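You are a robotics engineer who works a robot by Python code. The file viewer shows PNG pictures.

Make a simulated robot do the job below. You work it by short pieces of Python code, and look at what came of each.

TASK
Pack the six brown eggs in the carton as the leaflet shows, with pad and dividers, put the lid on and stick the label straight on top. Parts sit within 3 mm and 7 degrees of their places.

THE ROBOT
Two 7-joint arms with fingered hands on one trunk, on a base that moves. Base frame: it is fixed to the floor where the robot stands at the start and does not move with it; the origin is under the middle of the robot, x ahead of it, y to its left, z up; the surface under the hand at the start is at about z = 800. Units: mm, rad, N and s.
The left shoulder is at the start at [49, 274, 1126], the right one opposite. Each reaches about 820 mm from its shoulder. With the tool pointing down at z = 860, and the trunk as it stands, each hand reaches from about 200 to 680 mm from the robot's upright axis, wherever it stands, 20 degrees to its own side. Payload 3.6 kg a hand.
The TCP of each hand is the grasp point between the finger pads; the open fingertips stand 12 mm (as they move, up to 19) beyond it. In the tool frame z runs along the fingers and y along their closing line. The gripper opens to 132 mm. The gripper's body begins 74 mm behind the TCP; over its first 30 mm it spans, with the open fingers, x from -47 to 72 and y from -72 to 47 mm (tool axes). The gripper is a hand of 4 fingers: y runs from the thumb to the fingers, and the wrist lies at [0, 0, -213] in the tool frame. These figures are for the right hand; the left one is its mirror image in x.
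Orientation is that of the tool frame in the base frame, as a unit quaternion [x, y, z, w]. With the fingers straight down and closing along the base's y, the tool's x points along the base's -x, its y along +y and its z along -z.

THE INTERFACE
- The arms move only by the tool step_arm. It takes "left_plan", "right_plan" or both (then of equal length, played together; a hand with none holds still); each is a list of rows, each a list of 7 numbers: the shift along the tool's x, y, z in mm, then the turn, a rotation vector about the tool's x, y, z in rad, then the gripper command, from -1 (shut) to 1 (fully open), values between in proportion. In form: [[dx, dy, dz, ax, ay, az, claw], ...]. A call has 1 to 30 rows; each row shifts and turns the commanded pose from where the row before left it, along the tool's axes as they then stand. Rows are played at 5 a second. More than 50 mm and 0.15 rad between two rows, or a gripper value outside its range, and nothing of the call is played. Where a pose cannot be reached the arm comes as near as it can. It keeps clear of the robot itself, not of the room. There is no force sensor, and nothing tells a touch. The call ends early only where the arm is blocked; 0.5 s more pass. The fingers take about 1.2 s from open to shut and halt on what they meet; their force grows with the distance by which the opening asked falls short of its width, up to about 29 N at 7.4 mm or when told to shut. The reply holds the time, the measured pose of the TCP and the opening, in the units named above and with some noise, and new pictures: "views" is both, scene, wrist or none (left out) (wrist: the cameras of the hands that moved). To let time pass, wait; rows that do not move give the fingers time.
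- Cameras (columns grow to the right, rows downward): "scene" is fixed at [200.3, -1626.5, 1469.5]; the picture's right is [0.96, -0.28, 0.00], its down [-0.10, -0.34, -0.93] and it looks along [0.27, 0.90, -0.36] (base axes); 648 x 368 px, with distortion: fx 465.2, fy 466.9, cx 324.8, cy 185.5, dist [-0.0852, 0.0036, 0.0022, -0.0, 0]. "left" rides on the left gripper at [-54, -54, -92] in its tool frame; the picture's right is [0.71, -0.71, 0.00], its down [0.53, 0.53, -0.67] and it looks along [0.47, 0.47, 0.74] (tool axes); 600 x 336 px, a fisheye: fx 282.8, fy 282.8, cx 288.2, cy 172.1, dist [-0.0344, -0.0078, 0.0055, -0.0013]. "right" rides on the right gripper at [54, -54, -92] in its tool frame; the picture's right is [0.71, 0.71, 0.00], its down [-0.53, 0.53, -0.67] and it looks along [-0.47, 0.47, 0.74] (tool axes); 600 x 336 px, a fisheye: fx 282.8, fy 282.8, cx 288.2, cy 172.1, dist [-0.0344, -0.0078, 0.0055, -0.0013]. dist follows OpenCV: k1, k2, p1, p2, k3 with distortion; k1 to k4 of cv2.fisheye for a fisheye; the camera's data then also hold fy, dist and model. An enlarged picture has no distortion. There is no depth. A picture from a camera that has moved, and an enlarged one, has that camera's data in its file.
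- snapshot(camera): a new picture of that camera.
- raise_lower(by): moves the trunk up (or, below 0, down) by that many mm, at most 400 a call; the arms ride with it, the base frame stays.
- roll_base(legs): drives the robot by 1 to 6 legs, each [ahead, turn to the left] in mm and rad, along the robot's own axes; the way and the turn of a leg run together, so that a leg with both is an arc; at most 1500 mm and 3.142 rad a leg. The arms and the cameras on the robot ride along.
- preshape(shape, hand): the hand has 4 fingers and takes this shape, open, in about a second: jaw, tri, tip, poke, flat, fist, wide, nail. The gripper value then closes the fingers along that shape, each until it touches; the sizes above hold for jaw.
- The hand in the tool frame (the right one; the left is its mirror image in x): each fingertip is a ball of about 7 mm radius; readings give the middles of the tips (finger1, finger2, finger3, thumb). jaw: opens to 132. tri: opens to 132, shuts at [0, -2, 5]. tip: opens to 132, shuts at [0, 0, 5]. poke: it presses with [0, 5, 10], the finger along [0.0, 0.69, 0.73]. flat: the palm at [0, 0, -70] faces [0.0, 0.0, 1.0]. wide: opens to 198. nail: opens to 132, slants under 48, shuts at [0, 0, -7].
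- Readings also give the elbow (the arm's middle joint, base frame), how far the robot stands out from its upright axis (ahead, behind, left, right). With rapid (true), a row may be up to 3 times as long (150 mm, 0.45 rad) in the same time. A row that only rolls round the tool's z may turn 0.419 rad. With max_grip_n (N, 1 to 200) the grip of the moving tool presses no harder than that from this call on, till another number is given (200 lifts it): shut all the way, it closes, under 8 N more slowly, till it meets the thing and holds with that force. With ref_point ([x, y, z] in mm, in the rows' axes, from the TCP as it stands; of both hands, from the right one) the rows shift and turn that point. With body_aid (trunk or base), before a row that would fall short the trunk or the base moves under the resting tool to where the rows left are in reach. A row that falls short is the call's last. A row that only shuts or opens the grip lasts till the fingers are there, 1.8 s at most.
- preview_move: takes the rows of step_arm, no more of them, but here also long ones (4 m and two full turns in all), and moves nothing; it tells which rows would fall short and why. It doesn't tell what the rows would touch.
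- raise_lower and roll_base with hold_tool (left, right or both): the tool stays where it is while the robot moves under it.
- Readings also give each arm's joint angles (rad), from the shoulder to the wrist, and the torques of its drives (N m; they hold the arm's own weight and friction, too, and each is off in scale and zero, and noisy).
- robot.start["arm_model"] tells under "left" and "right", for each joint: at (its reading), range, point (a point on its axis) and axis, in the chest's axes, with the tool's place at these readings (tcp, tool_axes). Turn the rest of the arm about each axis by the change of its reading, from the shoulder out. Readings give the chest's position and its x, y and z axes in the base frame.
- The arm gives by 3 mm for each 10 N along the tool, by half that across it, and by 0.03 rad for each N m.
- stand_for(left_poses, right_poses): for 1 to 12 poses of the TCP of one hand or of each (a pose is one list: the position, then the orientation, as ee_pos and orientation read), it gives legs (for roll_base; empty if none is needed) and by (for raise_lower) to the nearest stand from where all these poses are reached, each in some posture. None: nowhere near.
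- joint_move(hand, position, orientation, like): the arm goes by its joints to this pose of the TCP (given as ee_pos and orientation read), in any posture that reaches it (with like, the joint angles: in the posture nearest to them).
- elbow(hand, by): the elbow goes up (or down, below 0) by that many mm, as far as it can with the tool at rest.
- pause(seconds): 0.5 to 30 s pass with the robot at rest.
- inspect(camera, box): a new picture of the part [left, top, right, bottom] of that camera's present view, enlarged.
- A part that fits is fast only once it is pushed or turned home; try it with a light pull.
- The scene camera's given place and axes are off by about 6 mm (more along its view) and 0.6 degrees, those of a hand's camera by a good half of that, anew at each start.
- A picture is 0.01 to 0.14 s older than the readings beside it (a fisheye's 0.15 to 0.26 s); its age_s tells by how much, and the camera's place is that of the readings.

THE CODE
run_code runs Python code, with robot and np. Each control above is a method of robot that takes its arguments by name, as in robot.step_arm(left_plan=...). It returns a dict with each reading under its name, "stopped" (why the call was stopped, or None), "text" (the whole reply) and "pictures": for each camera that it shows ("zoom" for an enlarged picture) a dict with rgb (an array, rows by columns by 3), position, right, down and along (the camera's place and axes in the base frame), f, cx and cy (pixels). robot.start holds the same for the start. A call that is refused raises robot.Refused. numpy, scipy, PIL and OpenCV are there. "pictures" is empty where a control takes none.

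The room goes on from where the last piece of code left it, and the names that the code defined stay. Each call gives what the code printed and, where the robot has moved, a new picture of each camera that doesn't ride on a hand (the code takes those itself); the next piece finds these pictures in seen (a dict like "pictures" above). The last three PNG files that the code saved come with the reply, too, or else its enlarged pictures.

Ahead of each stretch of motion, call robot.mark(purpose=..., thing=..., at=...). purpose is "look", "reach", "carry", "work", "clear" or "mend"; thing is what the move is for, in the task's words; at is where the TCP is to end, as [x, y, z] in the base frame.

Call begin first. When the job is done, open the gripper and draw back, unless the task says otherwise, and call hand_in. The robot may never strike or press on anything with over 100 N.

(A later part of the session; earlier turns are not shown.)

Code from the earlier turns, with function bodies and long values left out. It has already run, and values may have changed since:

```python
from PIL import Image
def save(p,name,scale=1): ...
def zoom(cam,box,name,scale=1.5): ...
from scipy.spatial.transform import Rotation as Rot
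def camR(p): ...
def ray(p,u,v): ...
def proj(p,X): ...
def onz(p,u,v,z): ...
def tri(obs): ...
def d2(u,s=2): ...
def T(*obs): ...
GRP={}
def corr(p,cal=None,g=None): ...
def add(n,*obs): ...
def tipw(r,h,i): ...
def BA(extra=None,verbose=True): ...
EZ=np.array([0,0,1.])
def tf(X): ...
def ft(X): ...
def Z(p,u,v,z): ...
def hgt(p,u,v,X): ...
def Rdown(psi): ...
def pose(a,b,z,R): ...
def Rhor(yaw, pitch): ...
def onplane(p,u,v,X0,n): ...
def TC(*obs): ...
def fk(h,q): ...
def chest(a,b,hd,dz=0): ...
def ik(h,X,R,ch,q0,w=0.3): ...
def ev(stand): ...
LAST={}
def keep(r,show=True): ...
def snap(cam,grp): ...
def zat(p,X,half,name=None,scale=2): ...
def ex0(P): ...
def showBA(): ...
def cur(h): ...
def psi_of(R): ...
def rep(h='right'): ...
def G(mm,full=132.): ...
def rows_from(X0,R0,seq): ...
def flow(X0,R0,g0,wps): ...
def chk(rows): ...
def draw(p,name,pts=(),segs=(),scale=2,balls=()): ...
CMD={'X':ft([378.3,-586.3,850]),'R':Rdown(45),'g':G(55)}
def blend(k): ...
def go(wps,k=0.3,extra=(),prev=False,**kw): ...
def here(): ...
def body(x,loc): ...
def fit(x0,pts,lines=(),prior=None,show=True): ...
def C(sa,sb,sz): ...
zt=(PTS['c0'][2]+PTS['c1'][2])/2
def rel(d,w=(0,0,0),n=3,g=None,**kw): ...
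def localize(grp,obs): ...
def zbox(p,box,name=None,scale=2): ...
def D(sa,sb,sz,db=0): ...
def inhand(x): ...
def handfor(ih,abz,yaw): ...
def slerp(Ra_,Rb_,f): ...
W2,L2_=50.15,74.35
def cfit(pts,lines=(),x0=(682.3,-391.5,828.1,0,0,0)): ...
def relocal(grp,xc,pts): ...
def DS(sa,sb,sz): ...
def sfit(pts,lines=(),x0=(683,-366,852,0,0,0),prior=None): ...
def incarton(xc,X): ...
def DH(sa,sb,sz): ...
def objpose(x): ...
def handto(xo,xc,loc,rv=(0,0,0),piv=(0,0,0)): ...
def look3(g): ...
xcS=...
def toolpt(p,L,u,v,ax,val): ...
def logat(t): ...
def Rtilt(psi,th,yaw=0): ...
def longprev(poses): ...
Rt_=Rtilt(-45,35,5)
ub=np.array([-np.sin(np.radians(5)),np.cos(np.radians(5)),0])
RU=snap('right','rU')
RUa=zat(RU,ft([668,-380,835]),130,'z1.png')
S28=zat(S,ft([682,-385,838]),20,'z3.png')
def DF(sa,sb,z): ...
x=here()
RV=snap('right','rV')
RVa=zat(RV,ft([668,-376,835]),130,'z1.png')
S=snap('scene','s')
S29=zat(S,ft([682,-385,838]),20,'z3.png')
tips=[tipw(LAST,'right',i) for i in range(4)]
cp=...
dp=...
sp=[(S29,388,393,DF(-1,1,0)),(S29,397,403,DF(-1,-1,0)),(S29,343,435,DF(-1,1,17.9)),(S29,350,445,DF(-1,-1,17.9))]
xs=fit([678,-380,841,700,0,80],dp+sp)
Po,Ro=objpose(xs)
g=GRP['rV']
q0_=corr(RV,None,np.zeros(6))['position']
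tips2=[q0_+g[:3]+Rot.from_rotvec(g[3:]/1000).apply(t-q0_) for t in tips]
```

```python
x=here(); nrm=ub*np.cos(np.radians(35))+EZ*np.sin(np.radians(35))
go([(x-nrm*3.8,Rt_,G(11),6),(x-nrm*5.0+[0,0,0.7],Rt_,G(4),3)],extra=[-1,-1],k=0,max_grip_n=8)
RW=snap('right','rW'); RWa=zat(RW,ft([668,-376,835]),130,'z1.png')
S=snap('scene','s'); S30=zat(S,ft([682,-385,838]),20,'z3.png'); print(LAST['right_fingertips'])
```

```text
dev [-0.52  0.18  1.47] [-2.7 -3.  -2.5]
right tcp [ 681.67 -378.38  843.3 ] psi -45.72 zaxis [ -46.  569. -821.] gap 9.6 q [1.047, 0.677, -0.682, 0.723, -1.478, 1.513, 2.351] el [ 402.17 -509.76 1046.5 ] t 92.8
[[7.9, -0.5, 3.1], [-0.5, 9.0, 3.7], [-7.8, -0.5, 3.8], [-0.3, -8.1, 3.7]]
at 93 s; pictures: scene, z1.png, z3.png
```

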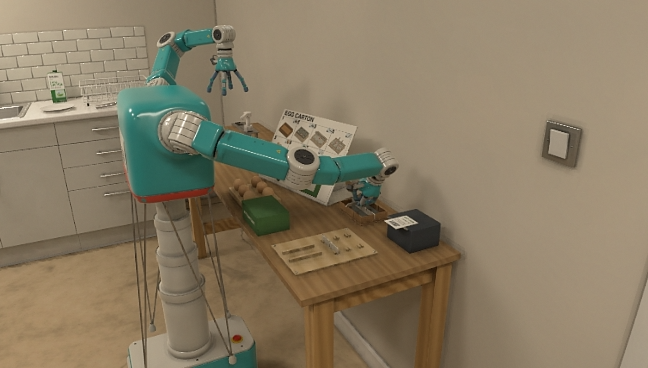

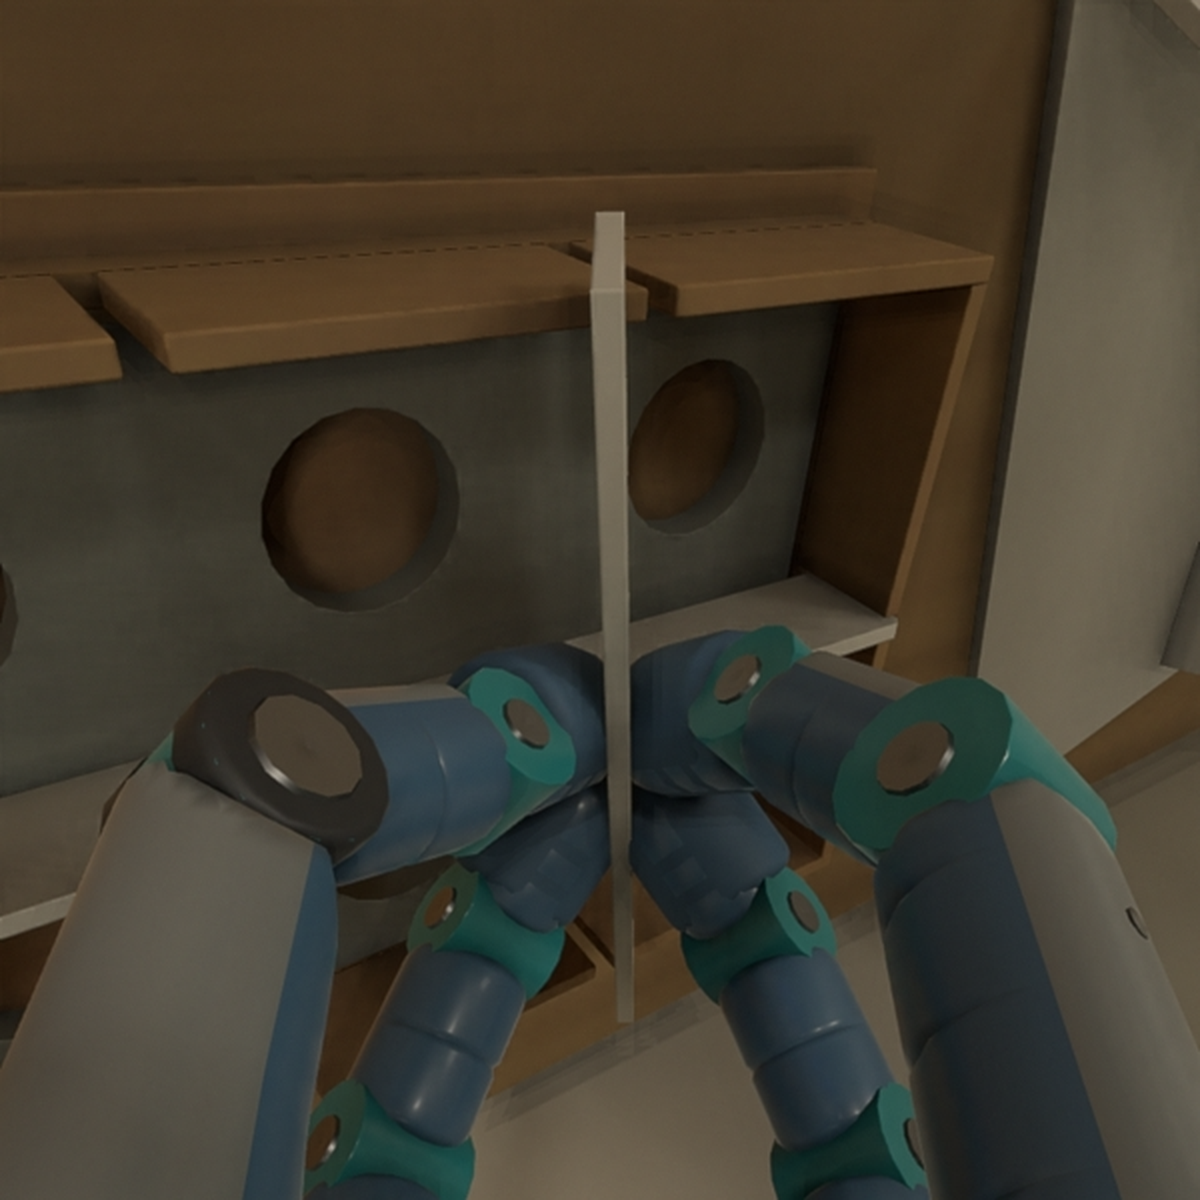

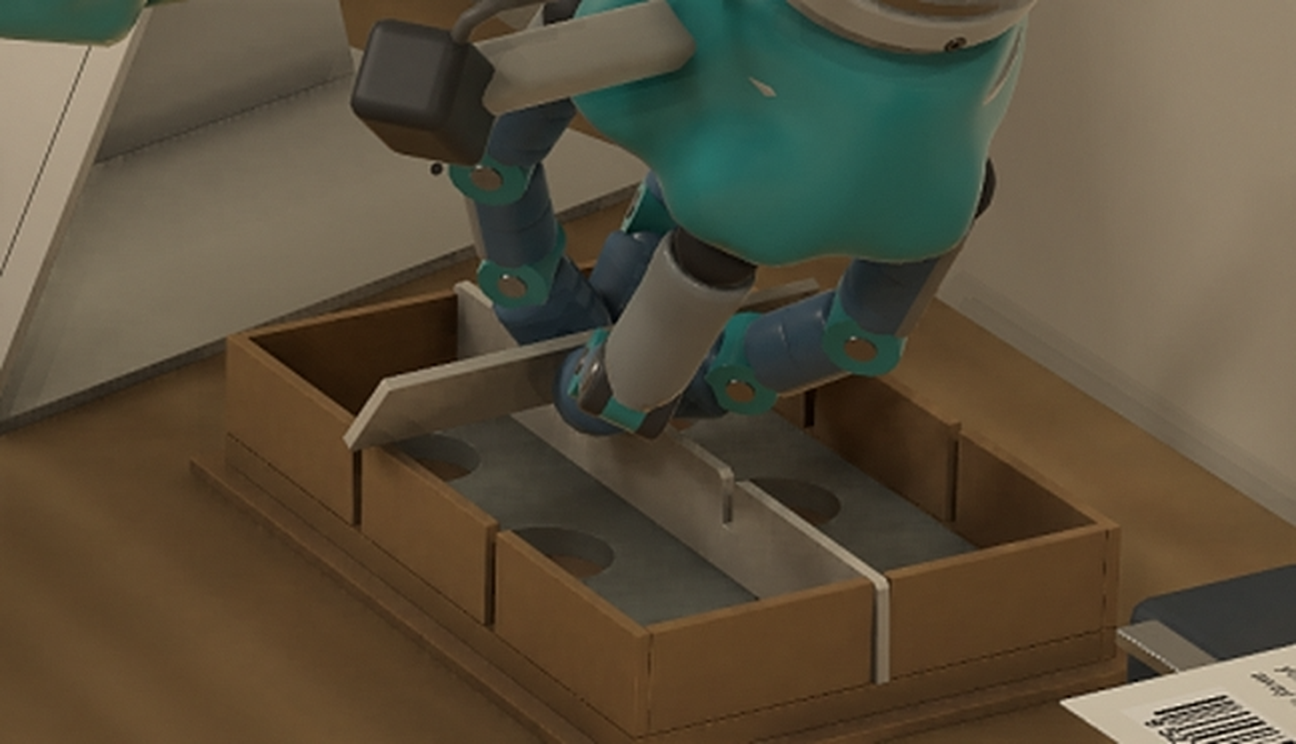

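```python
cp=[(RWa,994,257,[-W2,L2_,0]),(RWa,114,341,[-W2,-25.95,0]),(RWa,163,337,[-W2,-22.55,0]),(RWa,646,289,[-W2,22.55,0]),(RWa,677,287,[-W2,25.95,0]),(RWa,52,275,[-W2,-25.95,-20]),(RWa,96,272,[-W2,-22.55,-20]),(RWa,122,378,[-W2+3,-25.95,0]),(RWa,171,373,[-W2+3,-22.55,0])]
relocal('rW',xcS,cp)
dp=[(RWa,591,290,DF(-1,-1,0)),(RWa,624,290,DF(-1,1,0)),(RWa,596,212,DF(-1,-1,17.9)),(RWa,624,212,DF(-1,1,17.9)),(RWa,617,1021,DF(1,-1,0)),(RWa,633,1021,DF(1,1,0))]
sp=[(S30,382,380,DF(-1,1,0)),(S30,391,389,DF(-1,-1,0)),(S30,344,437,DF(-1,1,17.9)),(S30,352,448,DF(-1,-1,17.9))]
xs=fit([678,-378,843,600,0,80],dp+sp)
Po,Ro=objpose(xs); print('tcp in plate',Ro.inv().apply(CMD['X']-Po),'down axis',tf(Ro.apply([0,0,-1])),'long axis',tf(Ro.apply([1,0,0])))
h=19.1
X2,R2_=handto(xs,xcS,[-4,24.6,4.5],[0,30,0],[0,0,-h]); print(X2,psi_of(R2_),tf(R2_.apply([0,0,1])))
x=here(); R_=CMD['R']
wp=[(x+[0,-1,7],R_,-1,3),((x+X2)/2+[0,0,6],slerp(R_,R2_,0.5),-1,4),(X2,R2_,-1,5)]
s=go(wp,prev=True)
q,e,el=ik('right',ft(X2),R2_,chest(96,-94,0,38),LAST['right_joint angles'],w=0); print(q)
RWb=zat(RW,ft([683,-319,826]),16,'z1.png')
```

```text
loc [ 2.29  0.39  0.4  -0.52 -0.68  7.05] [-0.2 -1.6  0.3 -0.1 -0.2 -0.4  0.8 -0.4 -0.7 -0.8 -0.4  0.1 -1.1  0.2  1.5  2.7  0.3  2.4]
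fit [ 677.56 -379.85  843.86  604.46   78.09  120.96] 
 res [-0.4 -1.   0.6 -1.2 -0.6  0.8  0.4  0.6 -0.4 -0.3  0.4 -0.4  1.  -0.5 -0.1  0.7  1.1 -0.8  0.5 -0.5] 
 sd [0.14 0.21 0.25 9.94 4.12 2.81]
tcp in plate [ 4.84 -0.51 -1.89] down axis [-0.11  0.56 -0.82] long axis [ 0.99  0.14 -0.04]
[ 684.47 -367.44  849.66] -45.380932797041844 [ 0.03  0.   -1.  ]
rows 12 max step 2.9 max turn 0.102
every row is in reach
right fingertips at the last pose, as now bent (base frame): [[731.0, -238.0, 847.0], [742.0, -235.0, 847.0], [744.0, -247.0, 846.0], [733.0, -249.0, 846.0]]
[ 1.18  0.72 -0.97  1.12 -1.87  1.55  2.94]
at 93 s; pictures: scene, z1.png
```

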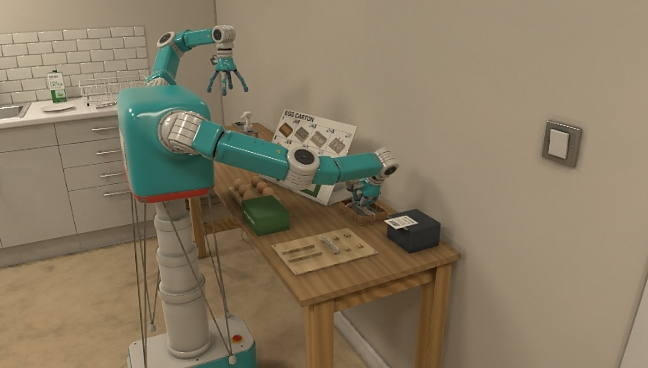

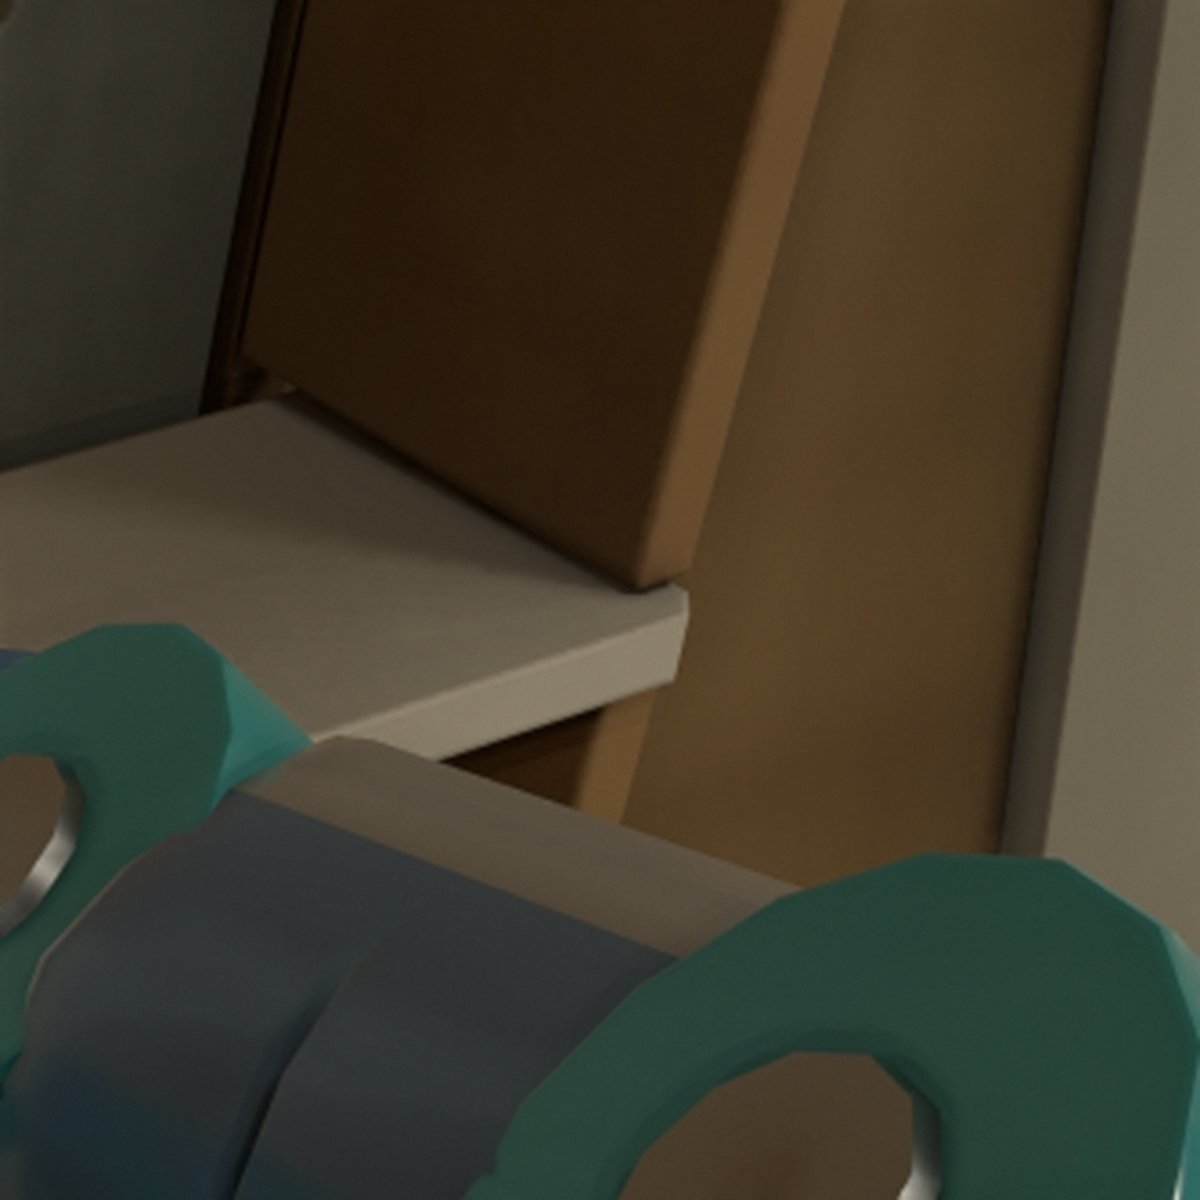

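```python
robot.mark(purpose='carry',thing='short divider',at=[float(v) for v in ft([688,-367.4,838])])
go(wp,extra=[-1],k=0); print(LAST['right_fingertips'])
def look4(g,bs=-367):
    P=snap('right',g); w=zat(P,ft([672,bs,835]),160,'z1.png'); S=snap('scene','s'); s=zat(S,ft([682,-385,835]),20,'z3.png'); return P,w,s
RX,RXa,S31=look4('rX')
RXb=zat(RX,ft([631,-367,833]),40); RXc=zat(RX,ft([731,-367,835]),34); Image.fromarray(np.hstack([RXb['rgb'],RXc['rgb']])).resize((1800,900),Image.LANCZOS).save('z2.png')
```

```text
dev [-0.96 -0.5   0.64] [-0.5  0.5  0.4]
right tcp [ 683.51 -367.94  850.3 ] psi -45.36 zaxis [   29.     3. -1000.] gap 9.6 q [1.175, 0.686, -0.979, 1.073, -1.88, 1.538, 2.916] el [ 415.66 -497.1  1076.3 ] t 95.7
[[7.9, -0.5, 3.1], [-0.5, 7.9, 3.3], [-7.8, -0.5, 3.8], [-0.3, -8.1, 3.7]]
at 96 s; pictures: scene, z1.png, z3.png, z2.png
```

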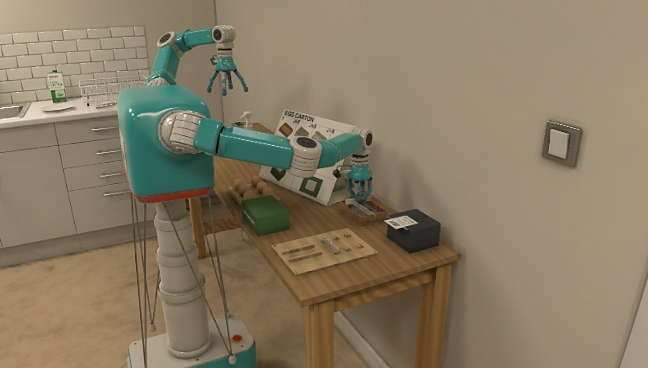

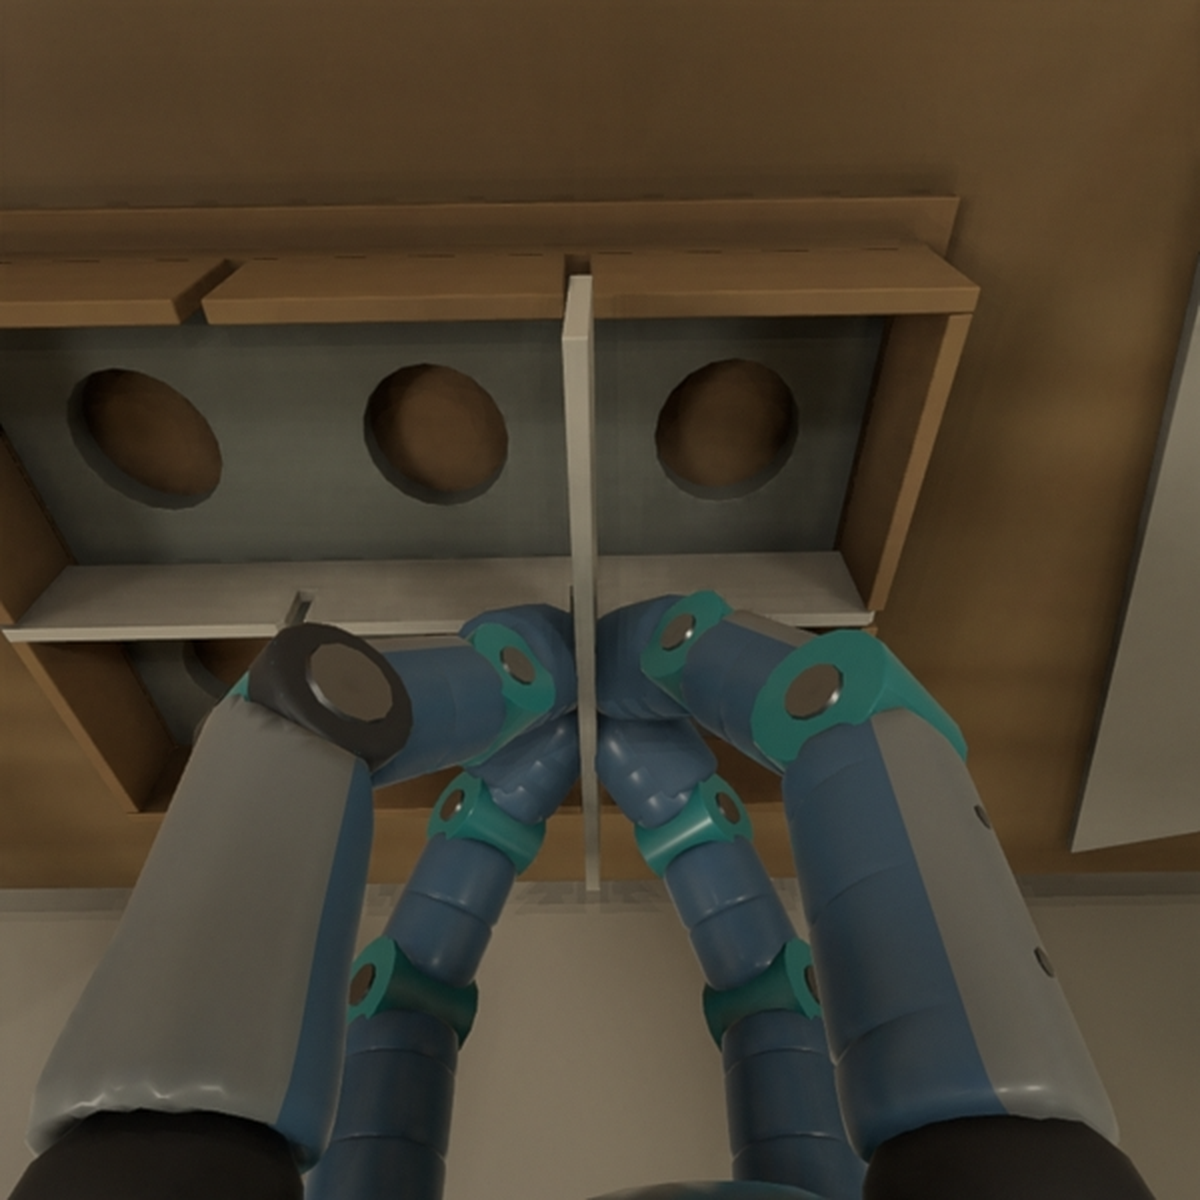

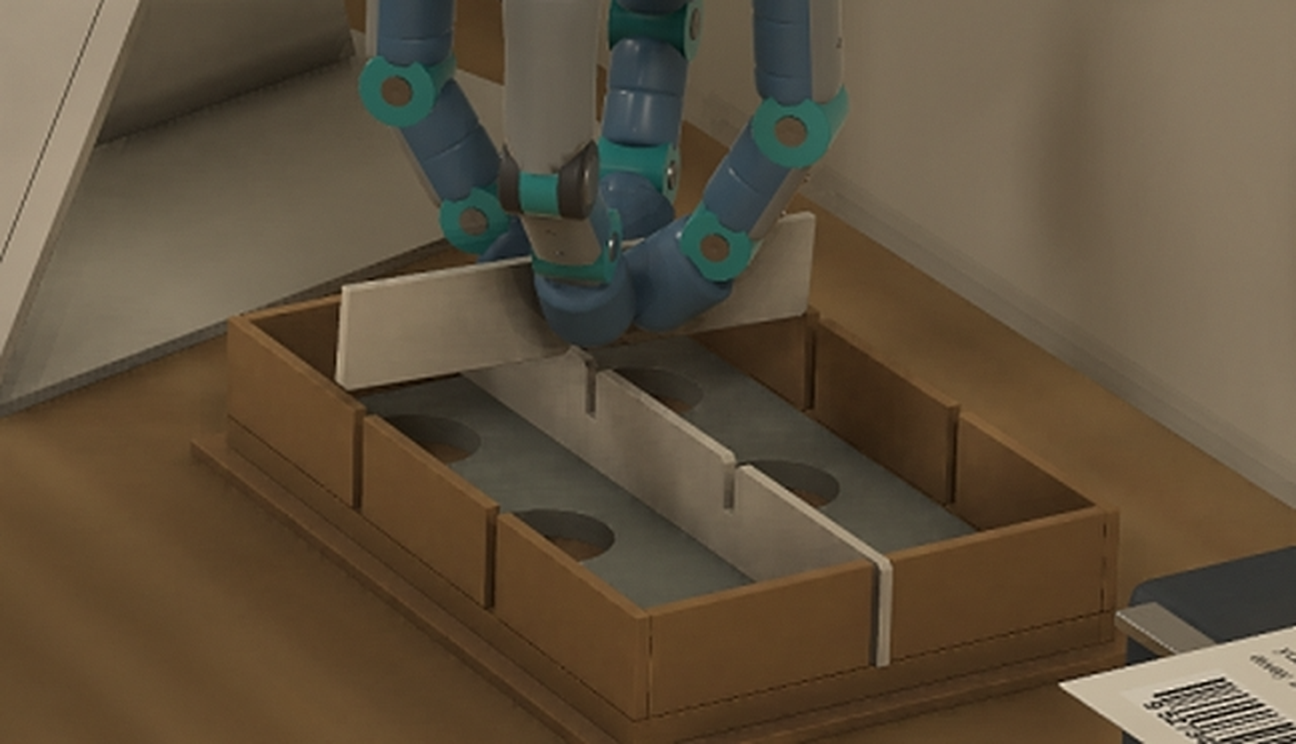

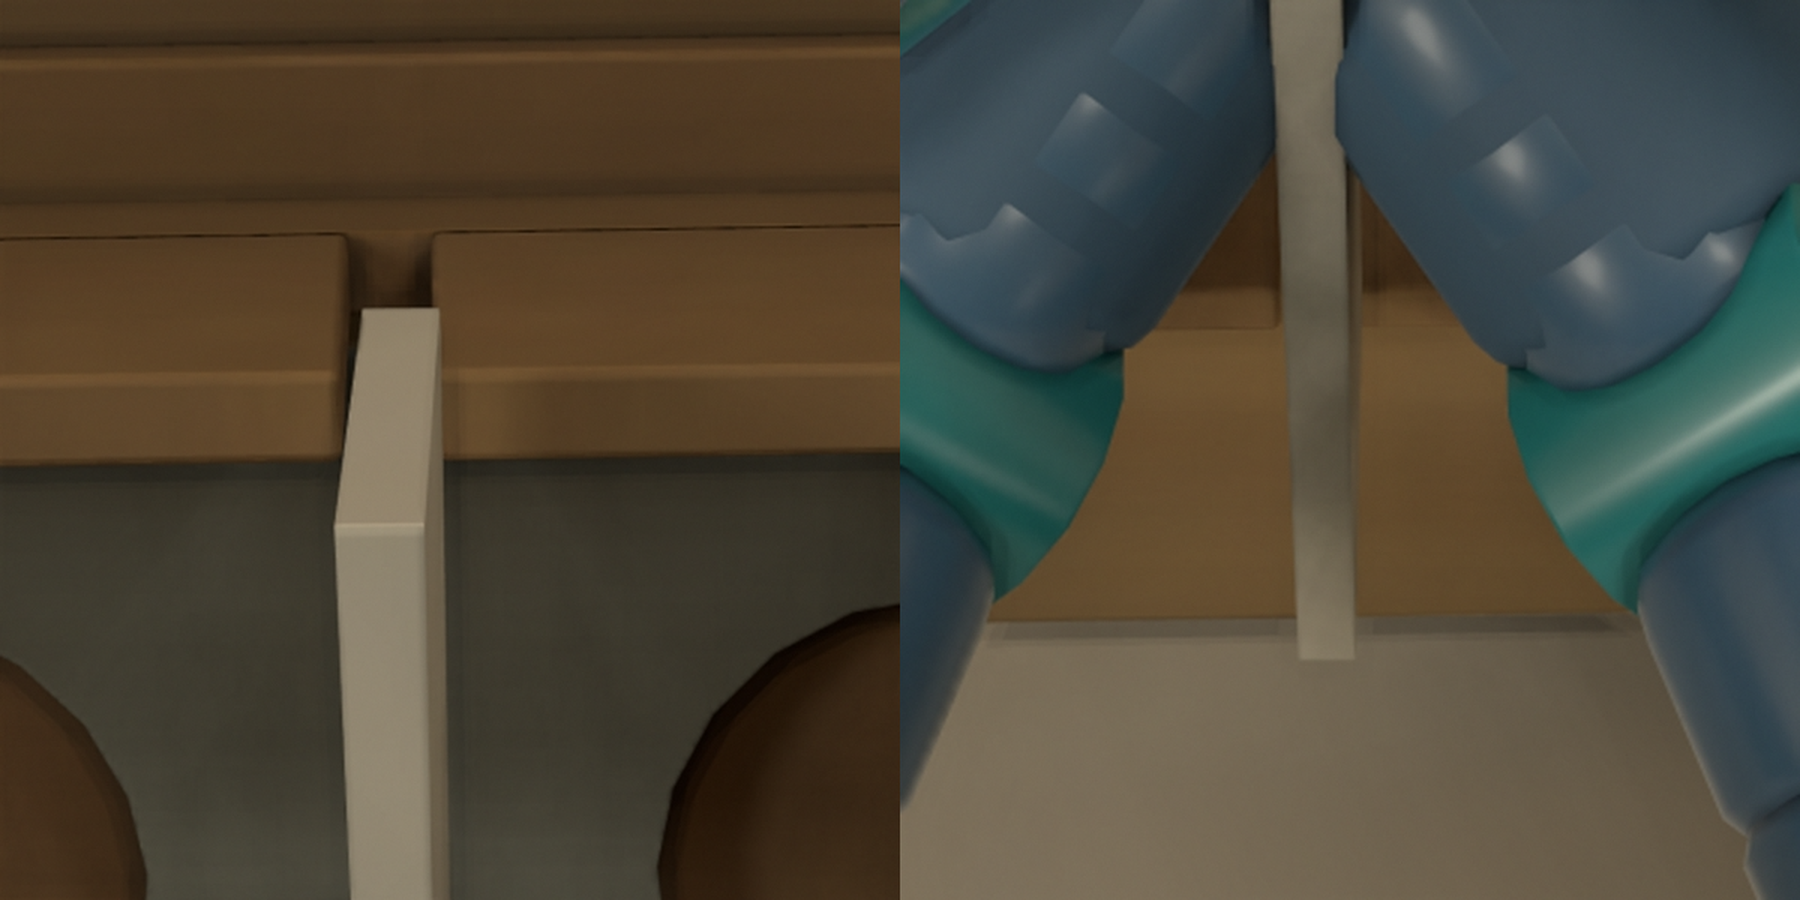

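```python
k=4/3
xcS=fit([682.3,-391.5,828.1,0,0,0],[(S31,643,617,[-W2,-L2_,0]),(S31,1119,510,[W2,-L2_,0]),(S31,228,319,[-W2,L2_,0]),(S31,638,719,[-W2,-L2_,-19.8])],prior=lambda x:[x[3]/.01,x[4]/.01,(x[2]-828.1)/.01])
RXd=zat(RX,ft([683,-460,824]),18,'z1.png'); RXe=zat(RX,ft([683,-322,824]),18,'z2.png')
```

```text
fit [ 683.09 -392.14  828.1     0.      0.      9.34] 
 res [-0.9  0.1  1.  -1.4 -0.1  0.1  0.1  0.5  0.   0.  -0. ] 
 sd [0.33 0.47 0.01 0.01 0.01 3.54]
at 96 s; pictures: z1.png, z2.png
```

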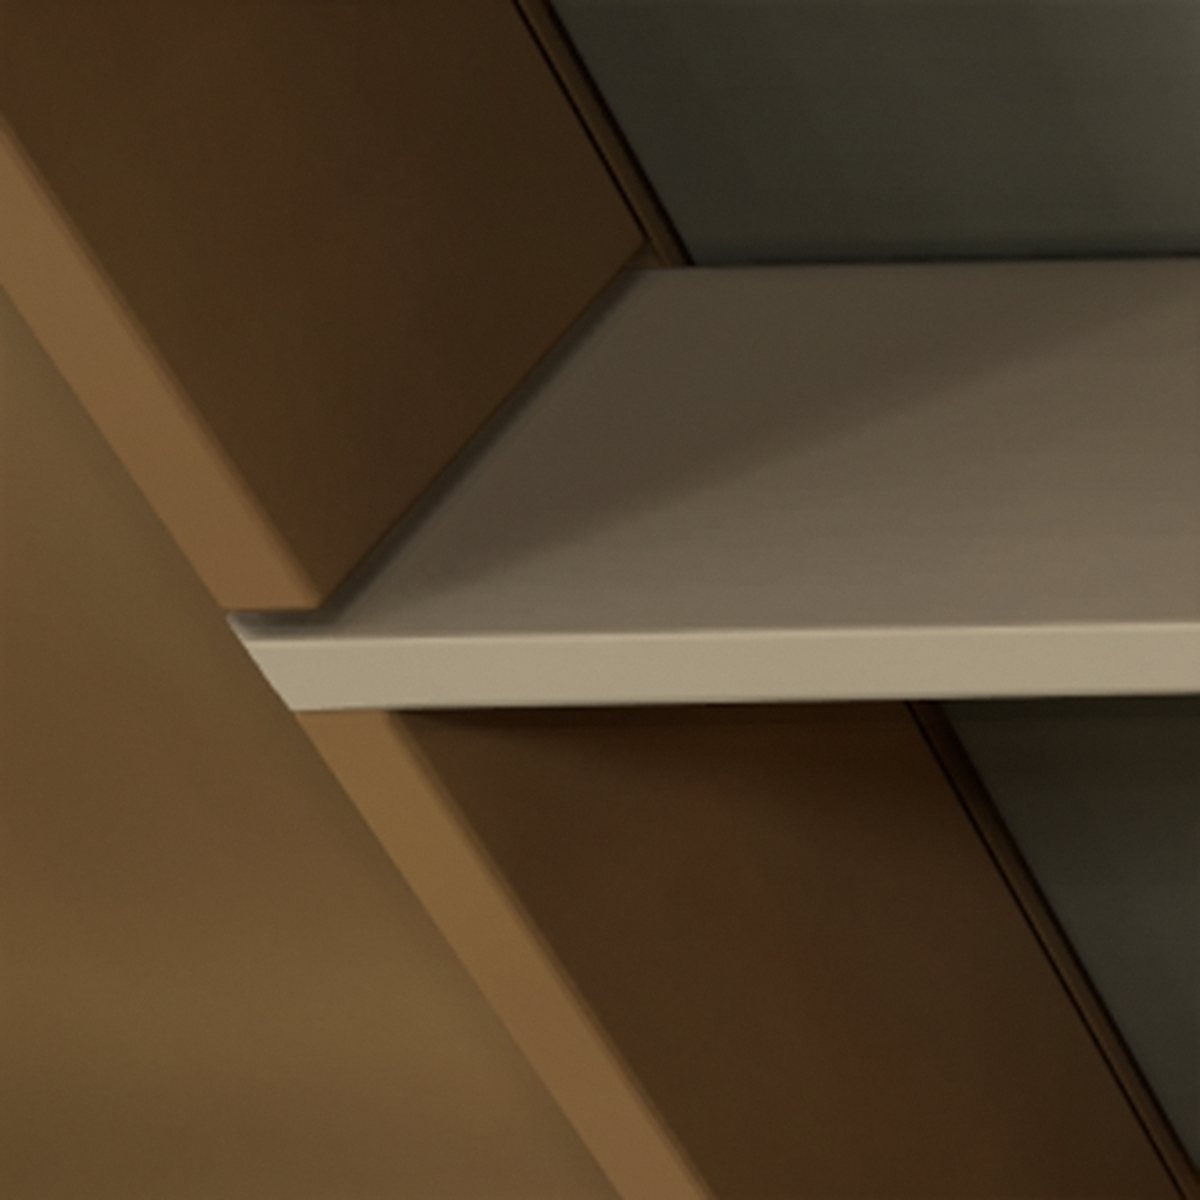

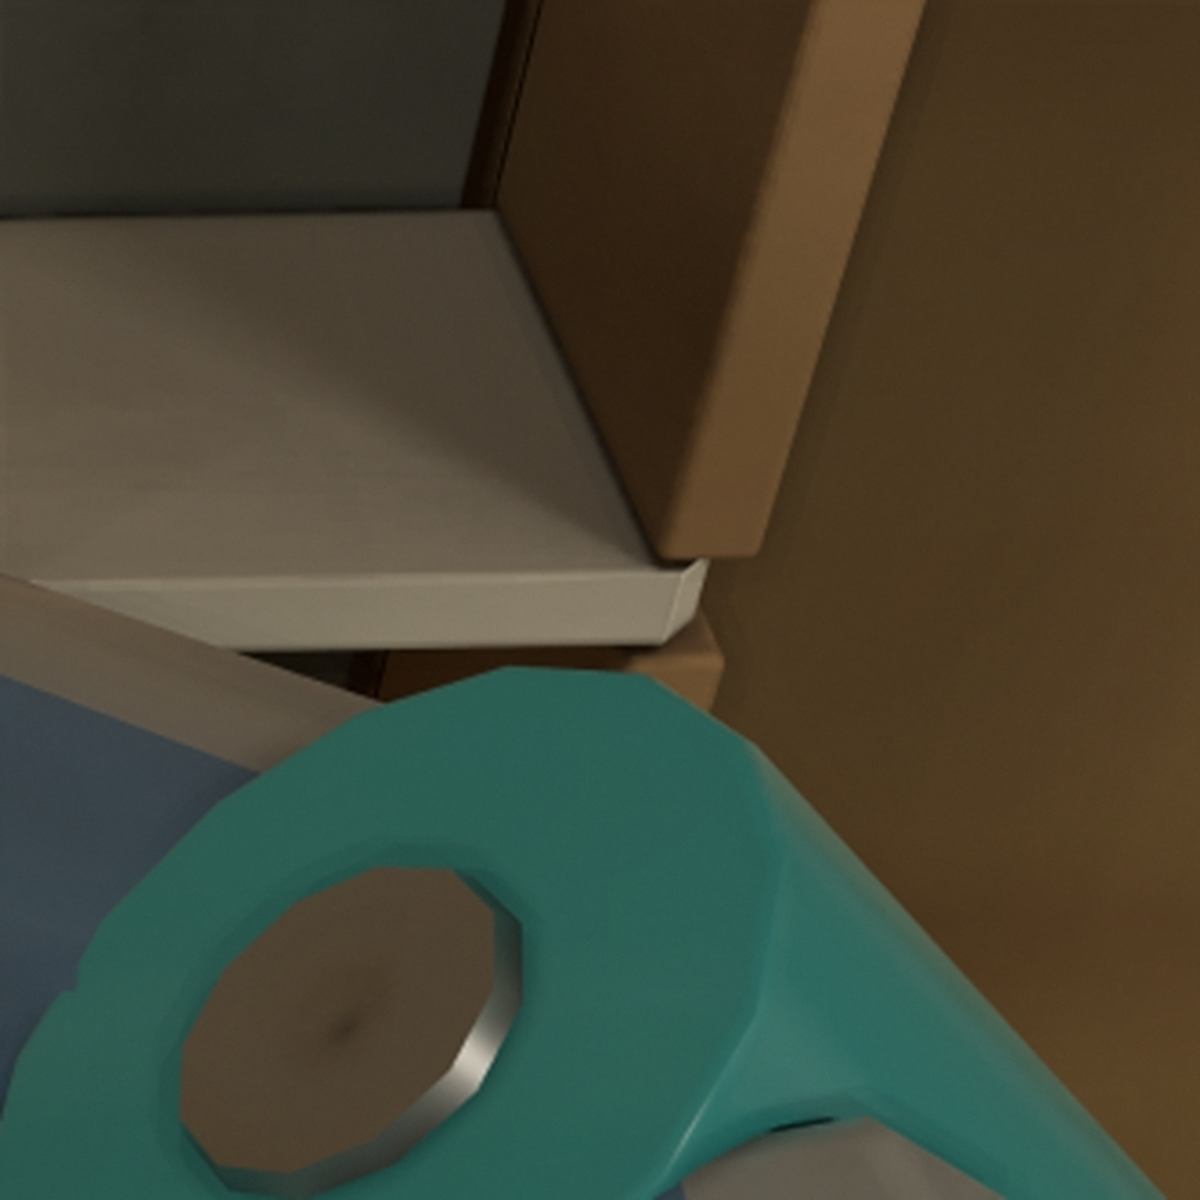

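```python
cp=[(RXb,348*k,375*k,[-W2,22.55,0]),(RXb,347*k,233*k,[-W2,22.55,-20]),(RXb,432*k,232*k,[-W2,25.95,-20]),(RXc,378*k,328*k,[W2,22.55,0]),(RXd,222,610,[-1.7,-L2_,0]),(RXe,760,557,[-1.7,L2_,0]),(RXe,724,659,[1.7,L2_,0]),(RXa,980,288,[-W2,L2_,0]),(RXa,174,298,[-W2,-25.95,0]),(RXa,201,297,[-W2,-22.55,0])]
relocal('rX',xcS,cp); xc2=cfit(cp)
dp=[(RXb,336*k,523*k,DF(-1,-1,0)),(RXb,423*k,523*k,DF(-1,1,0)),(RXb,363*k,309*k,DF(-1,-1,17.9)),(RXb,439*k,309*k,DF(-1,1,17.9)),(RXc,399*k,659*k,DF(1,-1,0)),(RXc,454*k,659*k,DF(1,1,0))]
sp=[(S31,349,291,DF(-1,-1,0)),(S31,343,383,DF(-1,-1,17.9)),(S31,815,214,DF(1,-1,0)),(S31,812,306,DF(1,-1,17.9))]
xs=fit([679,-367,852,0,30,0],dp+sp); h=19.1
print([incarton(xc2,body(xs,DF(a,0,z))) for a in (-1,1) for z in (0,h)])
print('long ends',incarton(xc2,Z(RXd,250,643,zt+.1)),incarton(xc2,Z(RXe,683,568,zt+.1)))
```

```text
loc [1.97 0.51 0.43 6.35 2.32 4.48] [-5.  -0.3  1.6 -0.5  0.3 -0.6  0.7 -1.3  0.3  0.4 -3.   3.3  0.4  0.2  1.   0.4 -0.9  1.  -0.7  1.3]
fit [ 683.1  -392.11  828.07   -1.12   -2.11    8.75] 
 res [-3.9 -0.8  2.2 -0.1  0.9 -0.2  0.6 -0.6 -0.   0.3 -3.2  2.8  0.1 -0.3  0.8  0.4 -0.5  0.8 -0.3  1.2 -0.6 -1.1] 
 sd [0.03 0.05 0.06 1.18 1.78 0.76]
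fit [ 679.58 -367.69  852.16   30.49   46.82   13.28] 
 res [-1.9 -0.4  2.7 -0.9 -1.8  1.3  1.3  0.8 -1.8 -0.5  0.9 -0.2  0.7 -1.7  0.2 -2.8 -0.4 -0.3 -3.2 -2.4] 
 sd [0.08 0.07 0.17 7.51 2.21 1.32]
[array([-53.32,  24.16,  26.57]), array([-54.25,  24.76,   7.5 ]), array([46.8 , 24.69, 21.69]), array([45.87, 25.29,  2.62])]
long ends [ -0.56 -74.15   0.03] [-1.69 72.25  0.19]
at 96 s; pictures: none, as the robot has not moved
```

```python
robot.mark(purpose='mend',thing='long divider',at=[float(v) for v in ft(here()+[-1,0,-6])])
X1,R1_=handto(xs,xc2,[-5,23.45,2.5],[0,65,0],[0,0,-h]); X2,R2_=handto(xs,xc2,[-5,23.45,-2.2],[0,70,0],[0,0,-h])
go([(X1,R1_,-1,3),(X2,R2_,-1,4),(X2+[0,1.1,0],R2_,-1,3)],extra=[-1],k=0)
def look5(g,bs=-367):
    P=snap('right',g); a=zat(P,ft([631,bs,830]),40,'z1.png'); b=zat(P,ft([732,bs,828]),30); c=zat(P,ft([683,-460,824]),18)
    Image.fromarray(np.hstack([b['rgb'],c['rgb']])).save('z2.png')
    S=snap('scene','s'); s=zat(S,ft([682,-385,835]),20,'z3.png'); return P,a,b,c,s
RY,RYb,RYc,RYd,S32=look5('rY')
```

```text
dev [-0.06 -0.8  -0.98] [ 1.6 -4.7 -6.6]
right tcp [ 683.96 -368.22  841.3 ] psi -45.96 zaxis [   13.   -27. -1000.] gap 9.7 q [1.182, 0.66, -0.998, 1.033, -1.894, 1.546, 2.918] el [ 419.26 -487.58 1071.2 ] t 97.9
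at 98 s; pictures: scene, z1.png, z2.png, z3.png
```

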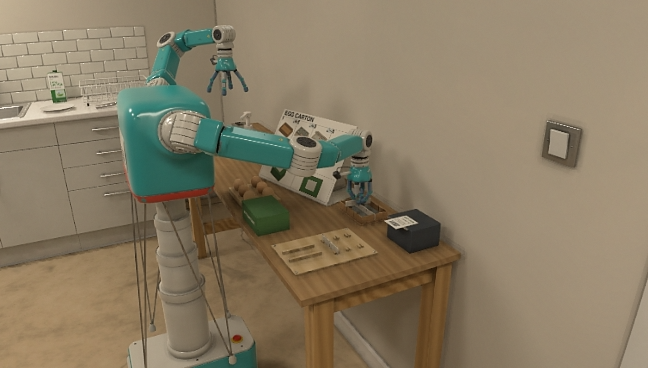

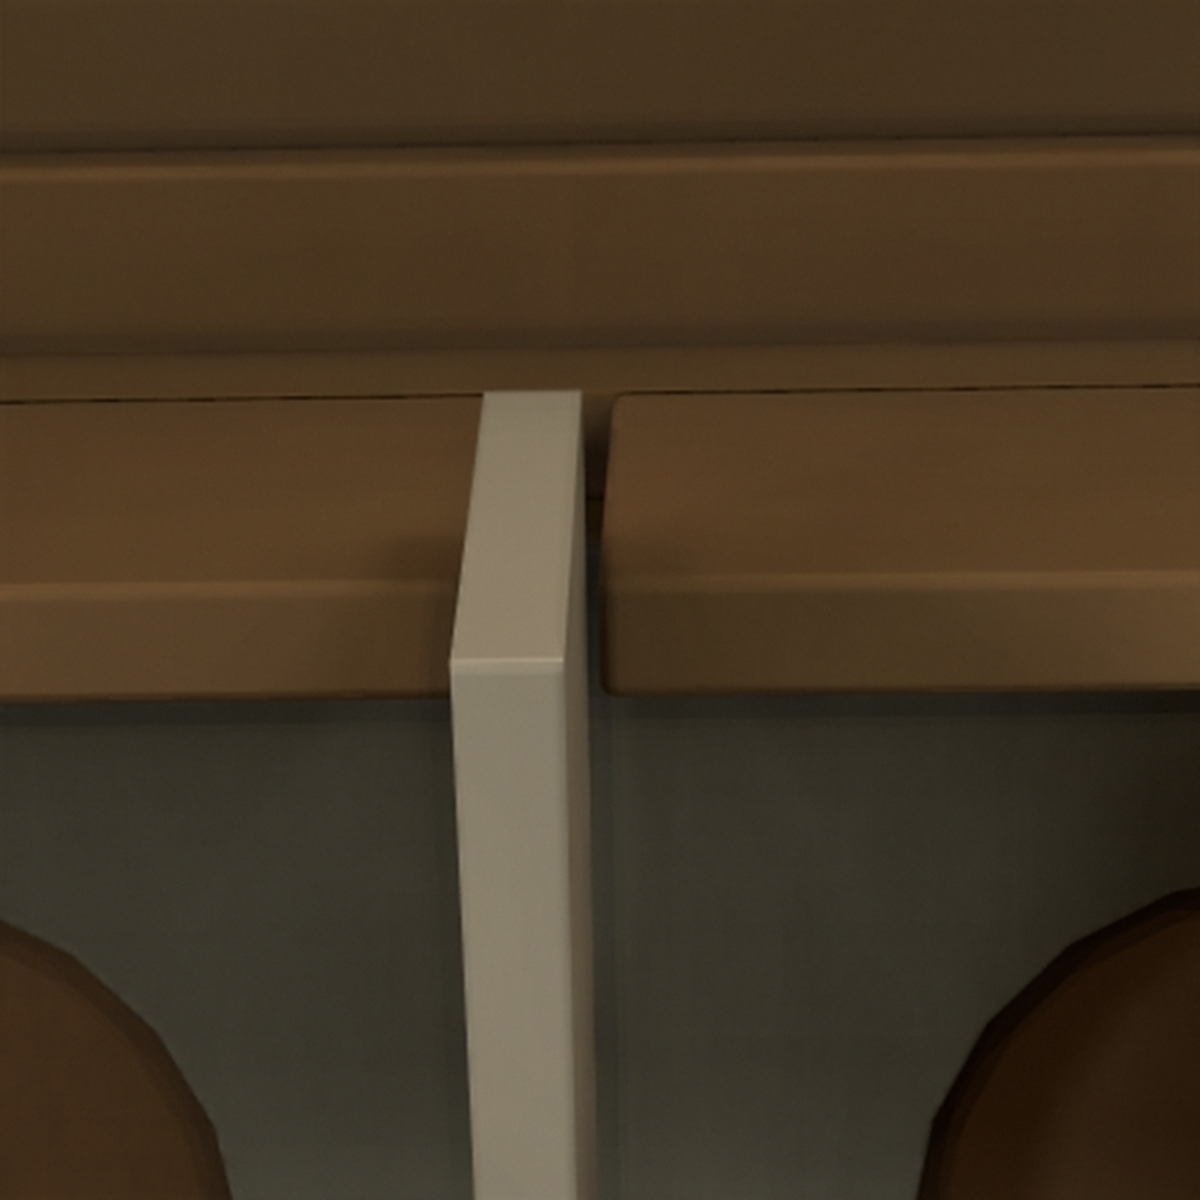

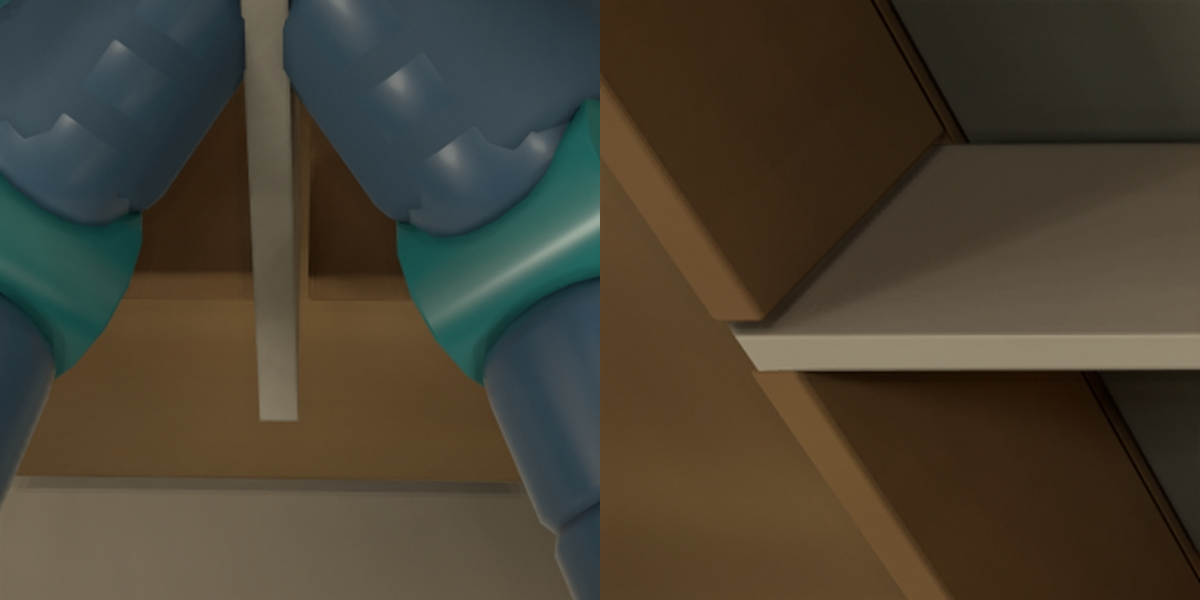

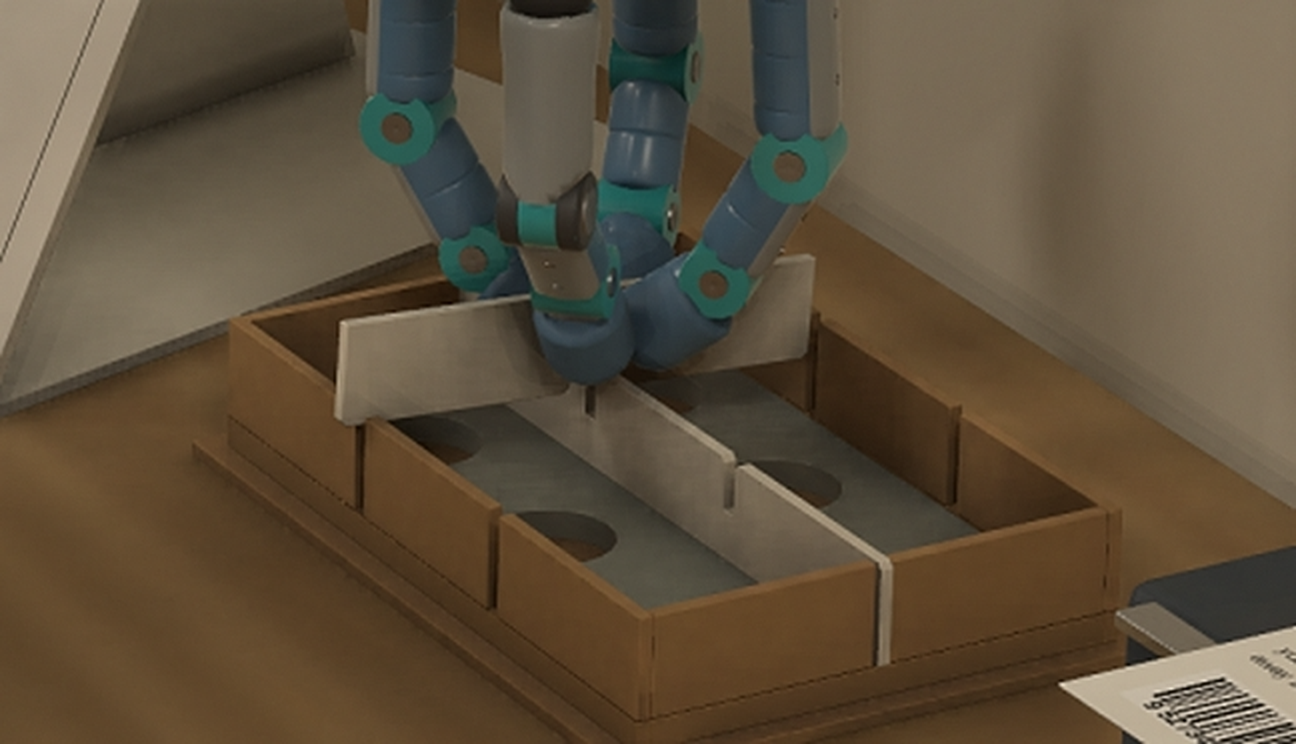

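```python
xcS=fit([682.3,-391.5,828.1,0,0,0],[(S32,645,618,[-W2,-L2_,0]),(S32,1122,510,[W2,-L2_,0]),(S32,230,321,[-W2,L2_,0]),(S32,640,720,[-W2,-L2_,-19.8])],prior=lambda x:[x[3]/.01,x[4]/.01,(x[2]-828.1)/.01],show=False); print(xcS)
cp=[(RYb,600,580,[-W2,25.95,0]),(RYb,605,695,[-W2+3,25.95,0]),(RYb,614,393,[-W2,25.95,-20]),(RYc,620,550,[W2-3,25.95,0]),(RYc,620,600,[W2,25.95,0]),(RYd,228,638,[-1.7,-L2_,0]),(RYd,326,638,[-1.7,-L2_+3,0])]
relocal('rY',xcS,cp); xc2=cfit(cp)
dp=[(RYb,450,660,DF(-1,-1,0)),(RYb,563,659,DF(-1,1,0)),(RYb,484,392,DF(-1,-1,17.9)),(RYb,581,391,DF(-1,1,17.9)),(RYc,520,840,DF(1,-1,0)),(RYc,594,840,DF(1,1,0))]
sp=[(S32,348,325,DF(-1,-1,0)),(S32,342,417,DF(-1,-1,17.9)),(S32,814,257,DF(1,-1,0)),(S32,809,349,DF(1,-1,17.9))]
xs=fit([679,-367,845,0,70,0],dp+sp)
print([incarton(xc2,body(xs,DF(a,0,z))) for a in (-1,1) for z in (0,h)])
X1,R1_=handto(xs,xc2,[-4.5,24.25,-5.0],[0,0,0],[0,0,-h]); print(X1-here(),tf((R1_*CMD['R'].inv()).as_rotvec())*1000)
```

```text
[ 683.17 -392.74  828.1    -0.      0.      9.59]
loc [ 2.44  0.1  -1.6  -1.55  0.66  4.02] [ 0.6 -1.6 -0.9  1.9  1.7 -2.8 -1.6 -1.4 -1.2  0.3 -0.3  0.8  2.7  0.9]
fit [ 683.16 -392.75  828.12    0.38   -0.47    9.53] 
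 res [ 0.7 -1.8 -0.9  1.7  1.9 -2.8 -1.7 -0.9 -1.3  0.8 -0.3  0.5  2.6  0.6  0.2 -0.2] 
 sd [0.08 0.05 0.12 1.31 1.79 0.83]
fit [ 679.33 -368.46  844.12   -7.34   63.55    7.47] 
 res [-1.4 -0.2  2.  -0.3 -1.6  0.3  1.3  0.2 -1.3 -0.1  1.2  0.1  1.  -0.2  0.7 -0.5  0.2  1.2 -1.3 -0.3] 
 sd [0.05 0.06 0.11 6.29 1.47 1.15]
[array([-53.61,  24.45,  19.21]), array([-54.83,  24.31,   0.14]), array([46.43, 24.22, 12.79]), array([45.2 , 24.08, -6.27])]
[-0.8  -0.07 -1.59] [  8.02 -63.99   2.05]
at 98 s; pictures: none, as the robot has not moved
```

```python
robot.mark(purpose='carry',thing='short divider',at=[float(v) for v in ft(X1+[4.6,0,-0.5])])
X2,R2_=handto(xs,xc2,[0.1,24.25,-5.3],[0,0,0],[0,0,-h])
go([(X1,R1_,-1,4),(X2,R2_,-1,4)],extra=[-1],k=0)
RZ,RZb,RZc,RZd,S33=look5('rZ')
```

```text
dev [-0.36 -0.48  0.51] [-1.4  0.3  0.4]
right tcp [ 687.47 -367.92  840.9 ] psi -45.41 zaxis [  72.  -22. -997.] gap 9.7 q [1.159, 0.688, -0.997, 1.103, -1.923, 1.497, 2.948] el [ 416.24 -498.42 1070.6 ] t 99.9
at 100 s; pictures: scene, z1.png, z2.png, z3.png
```

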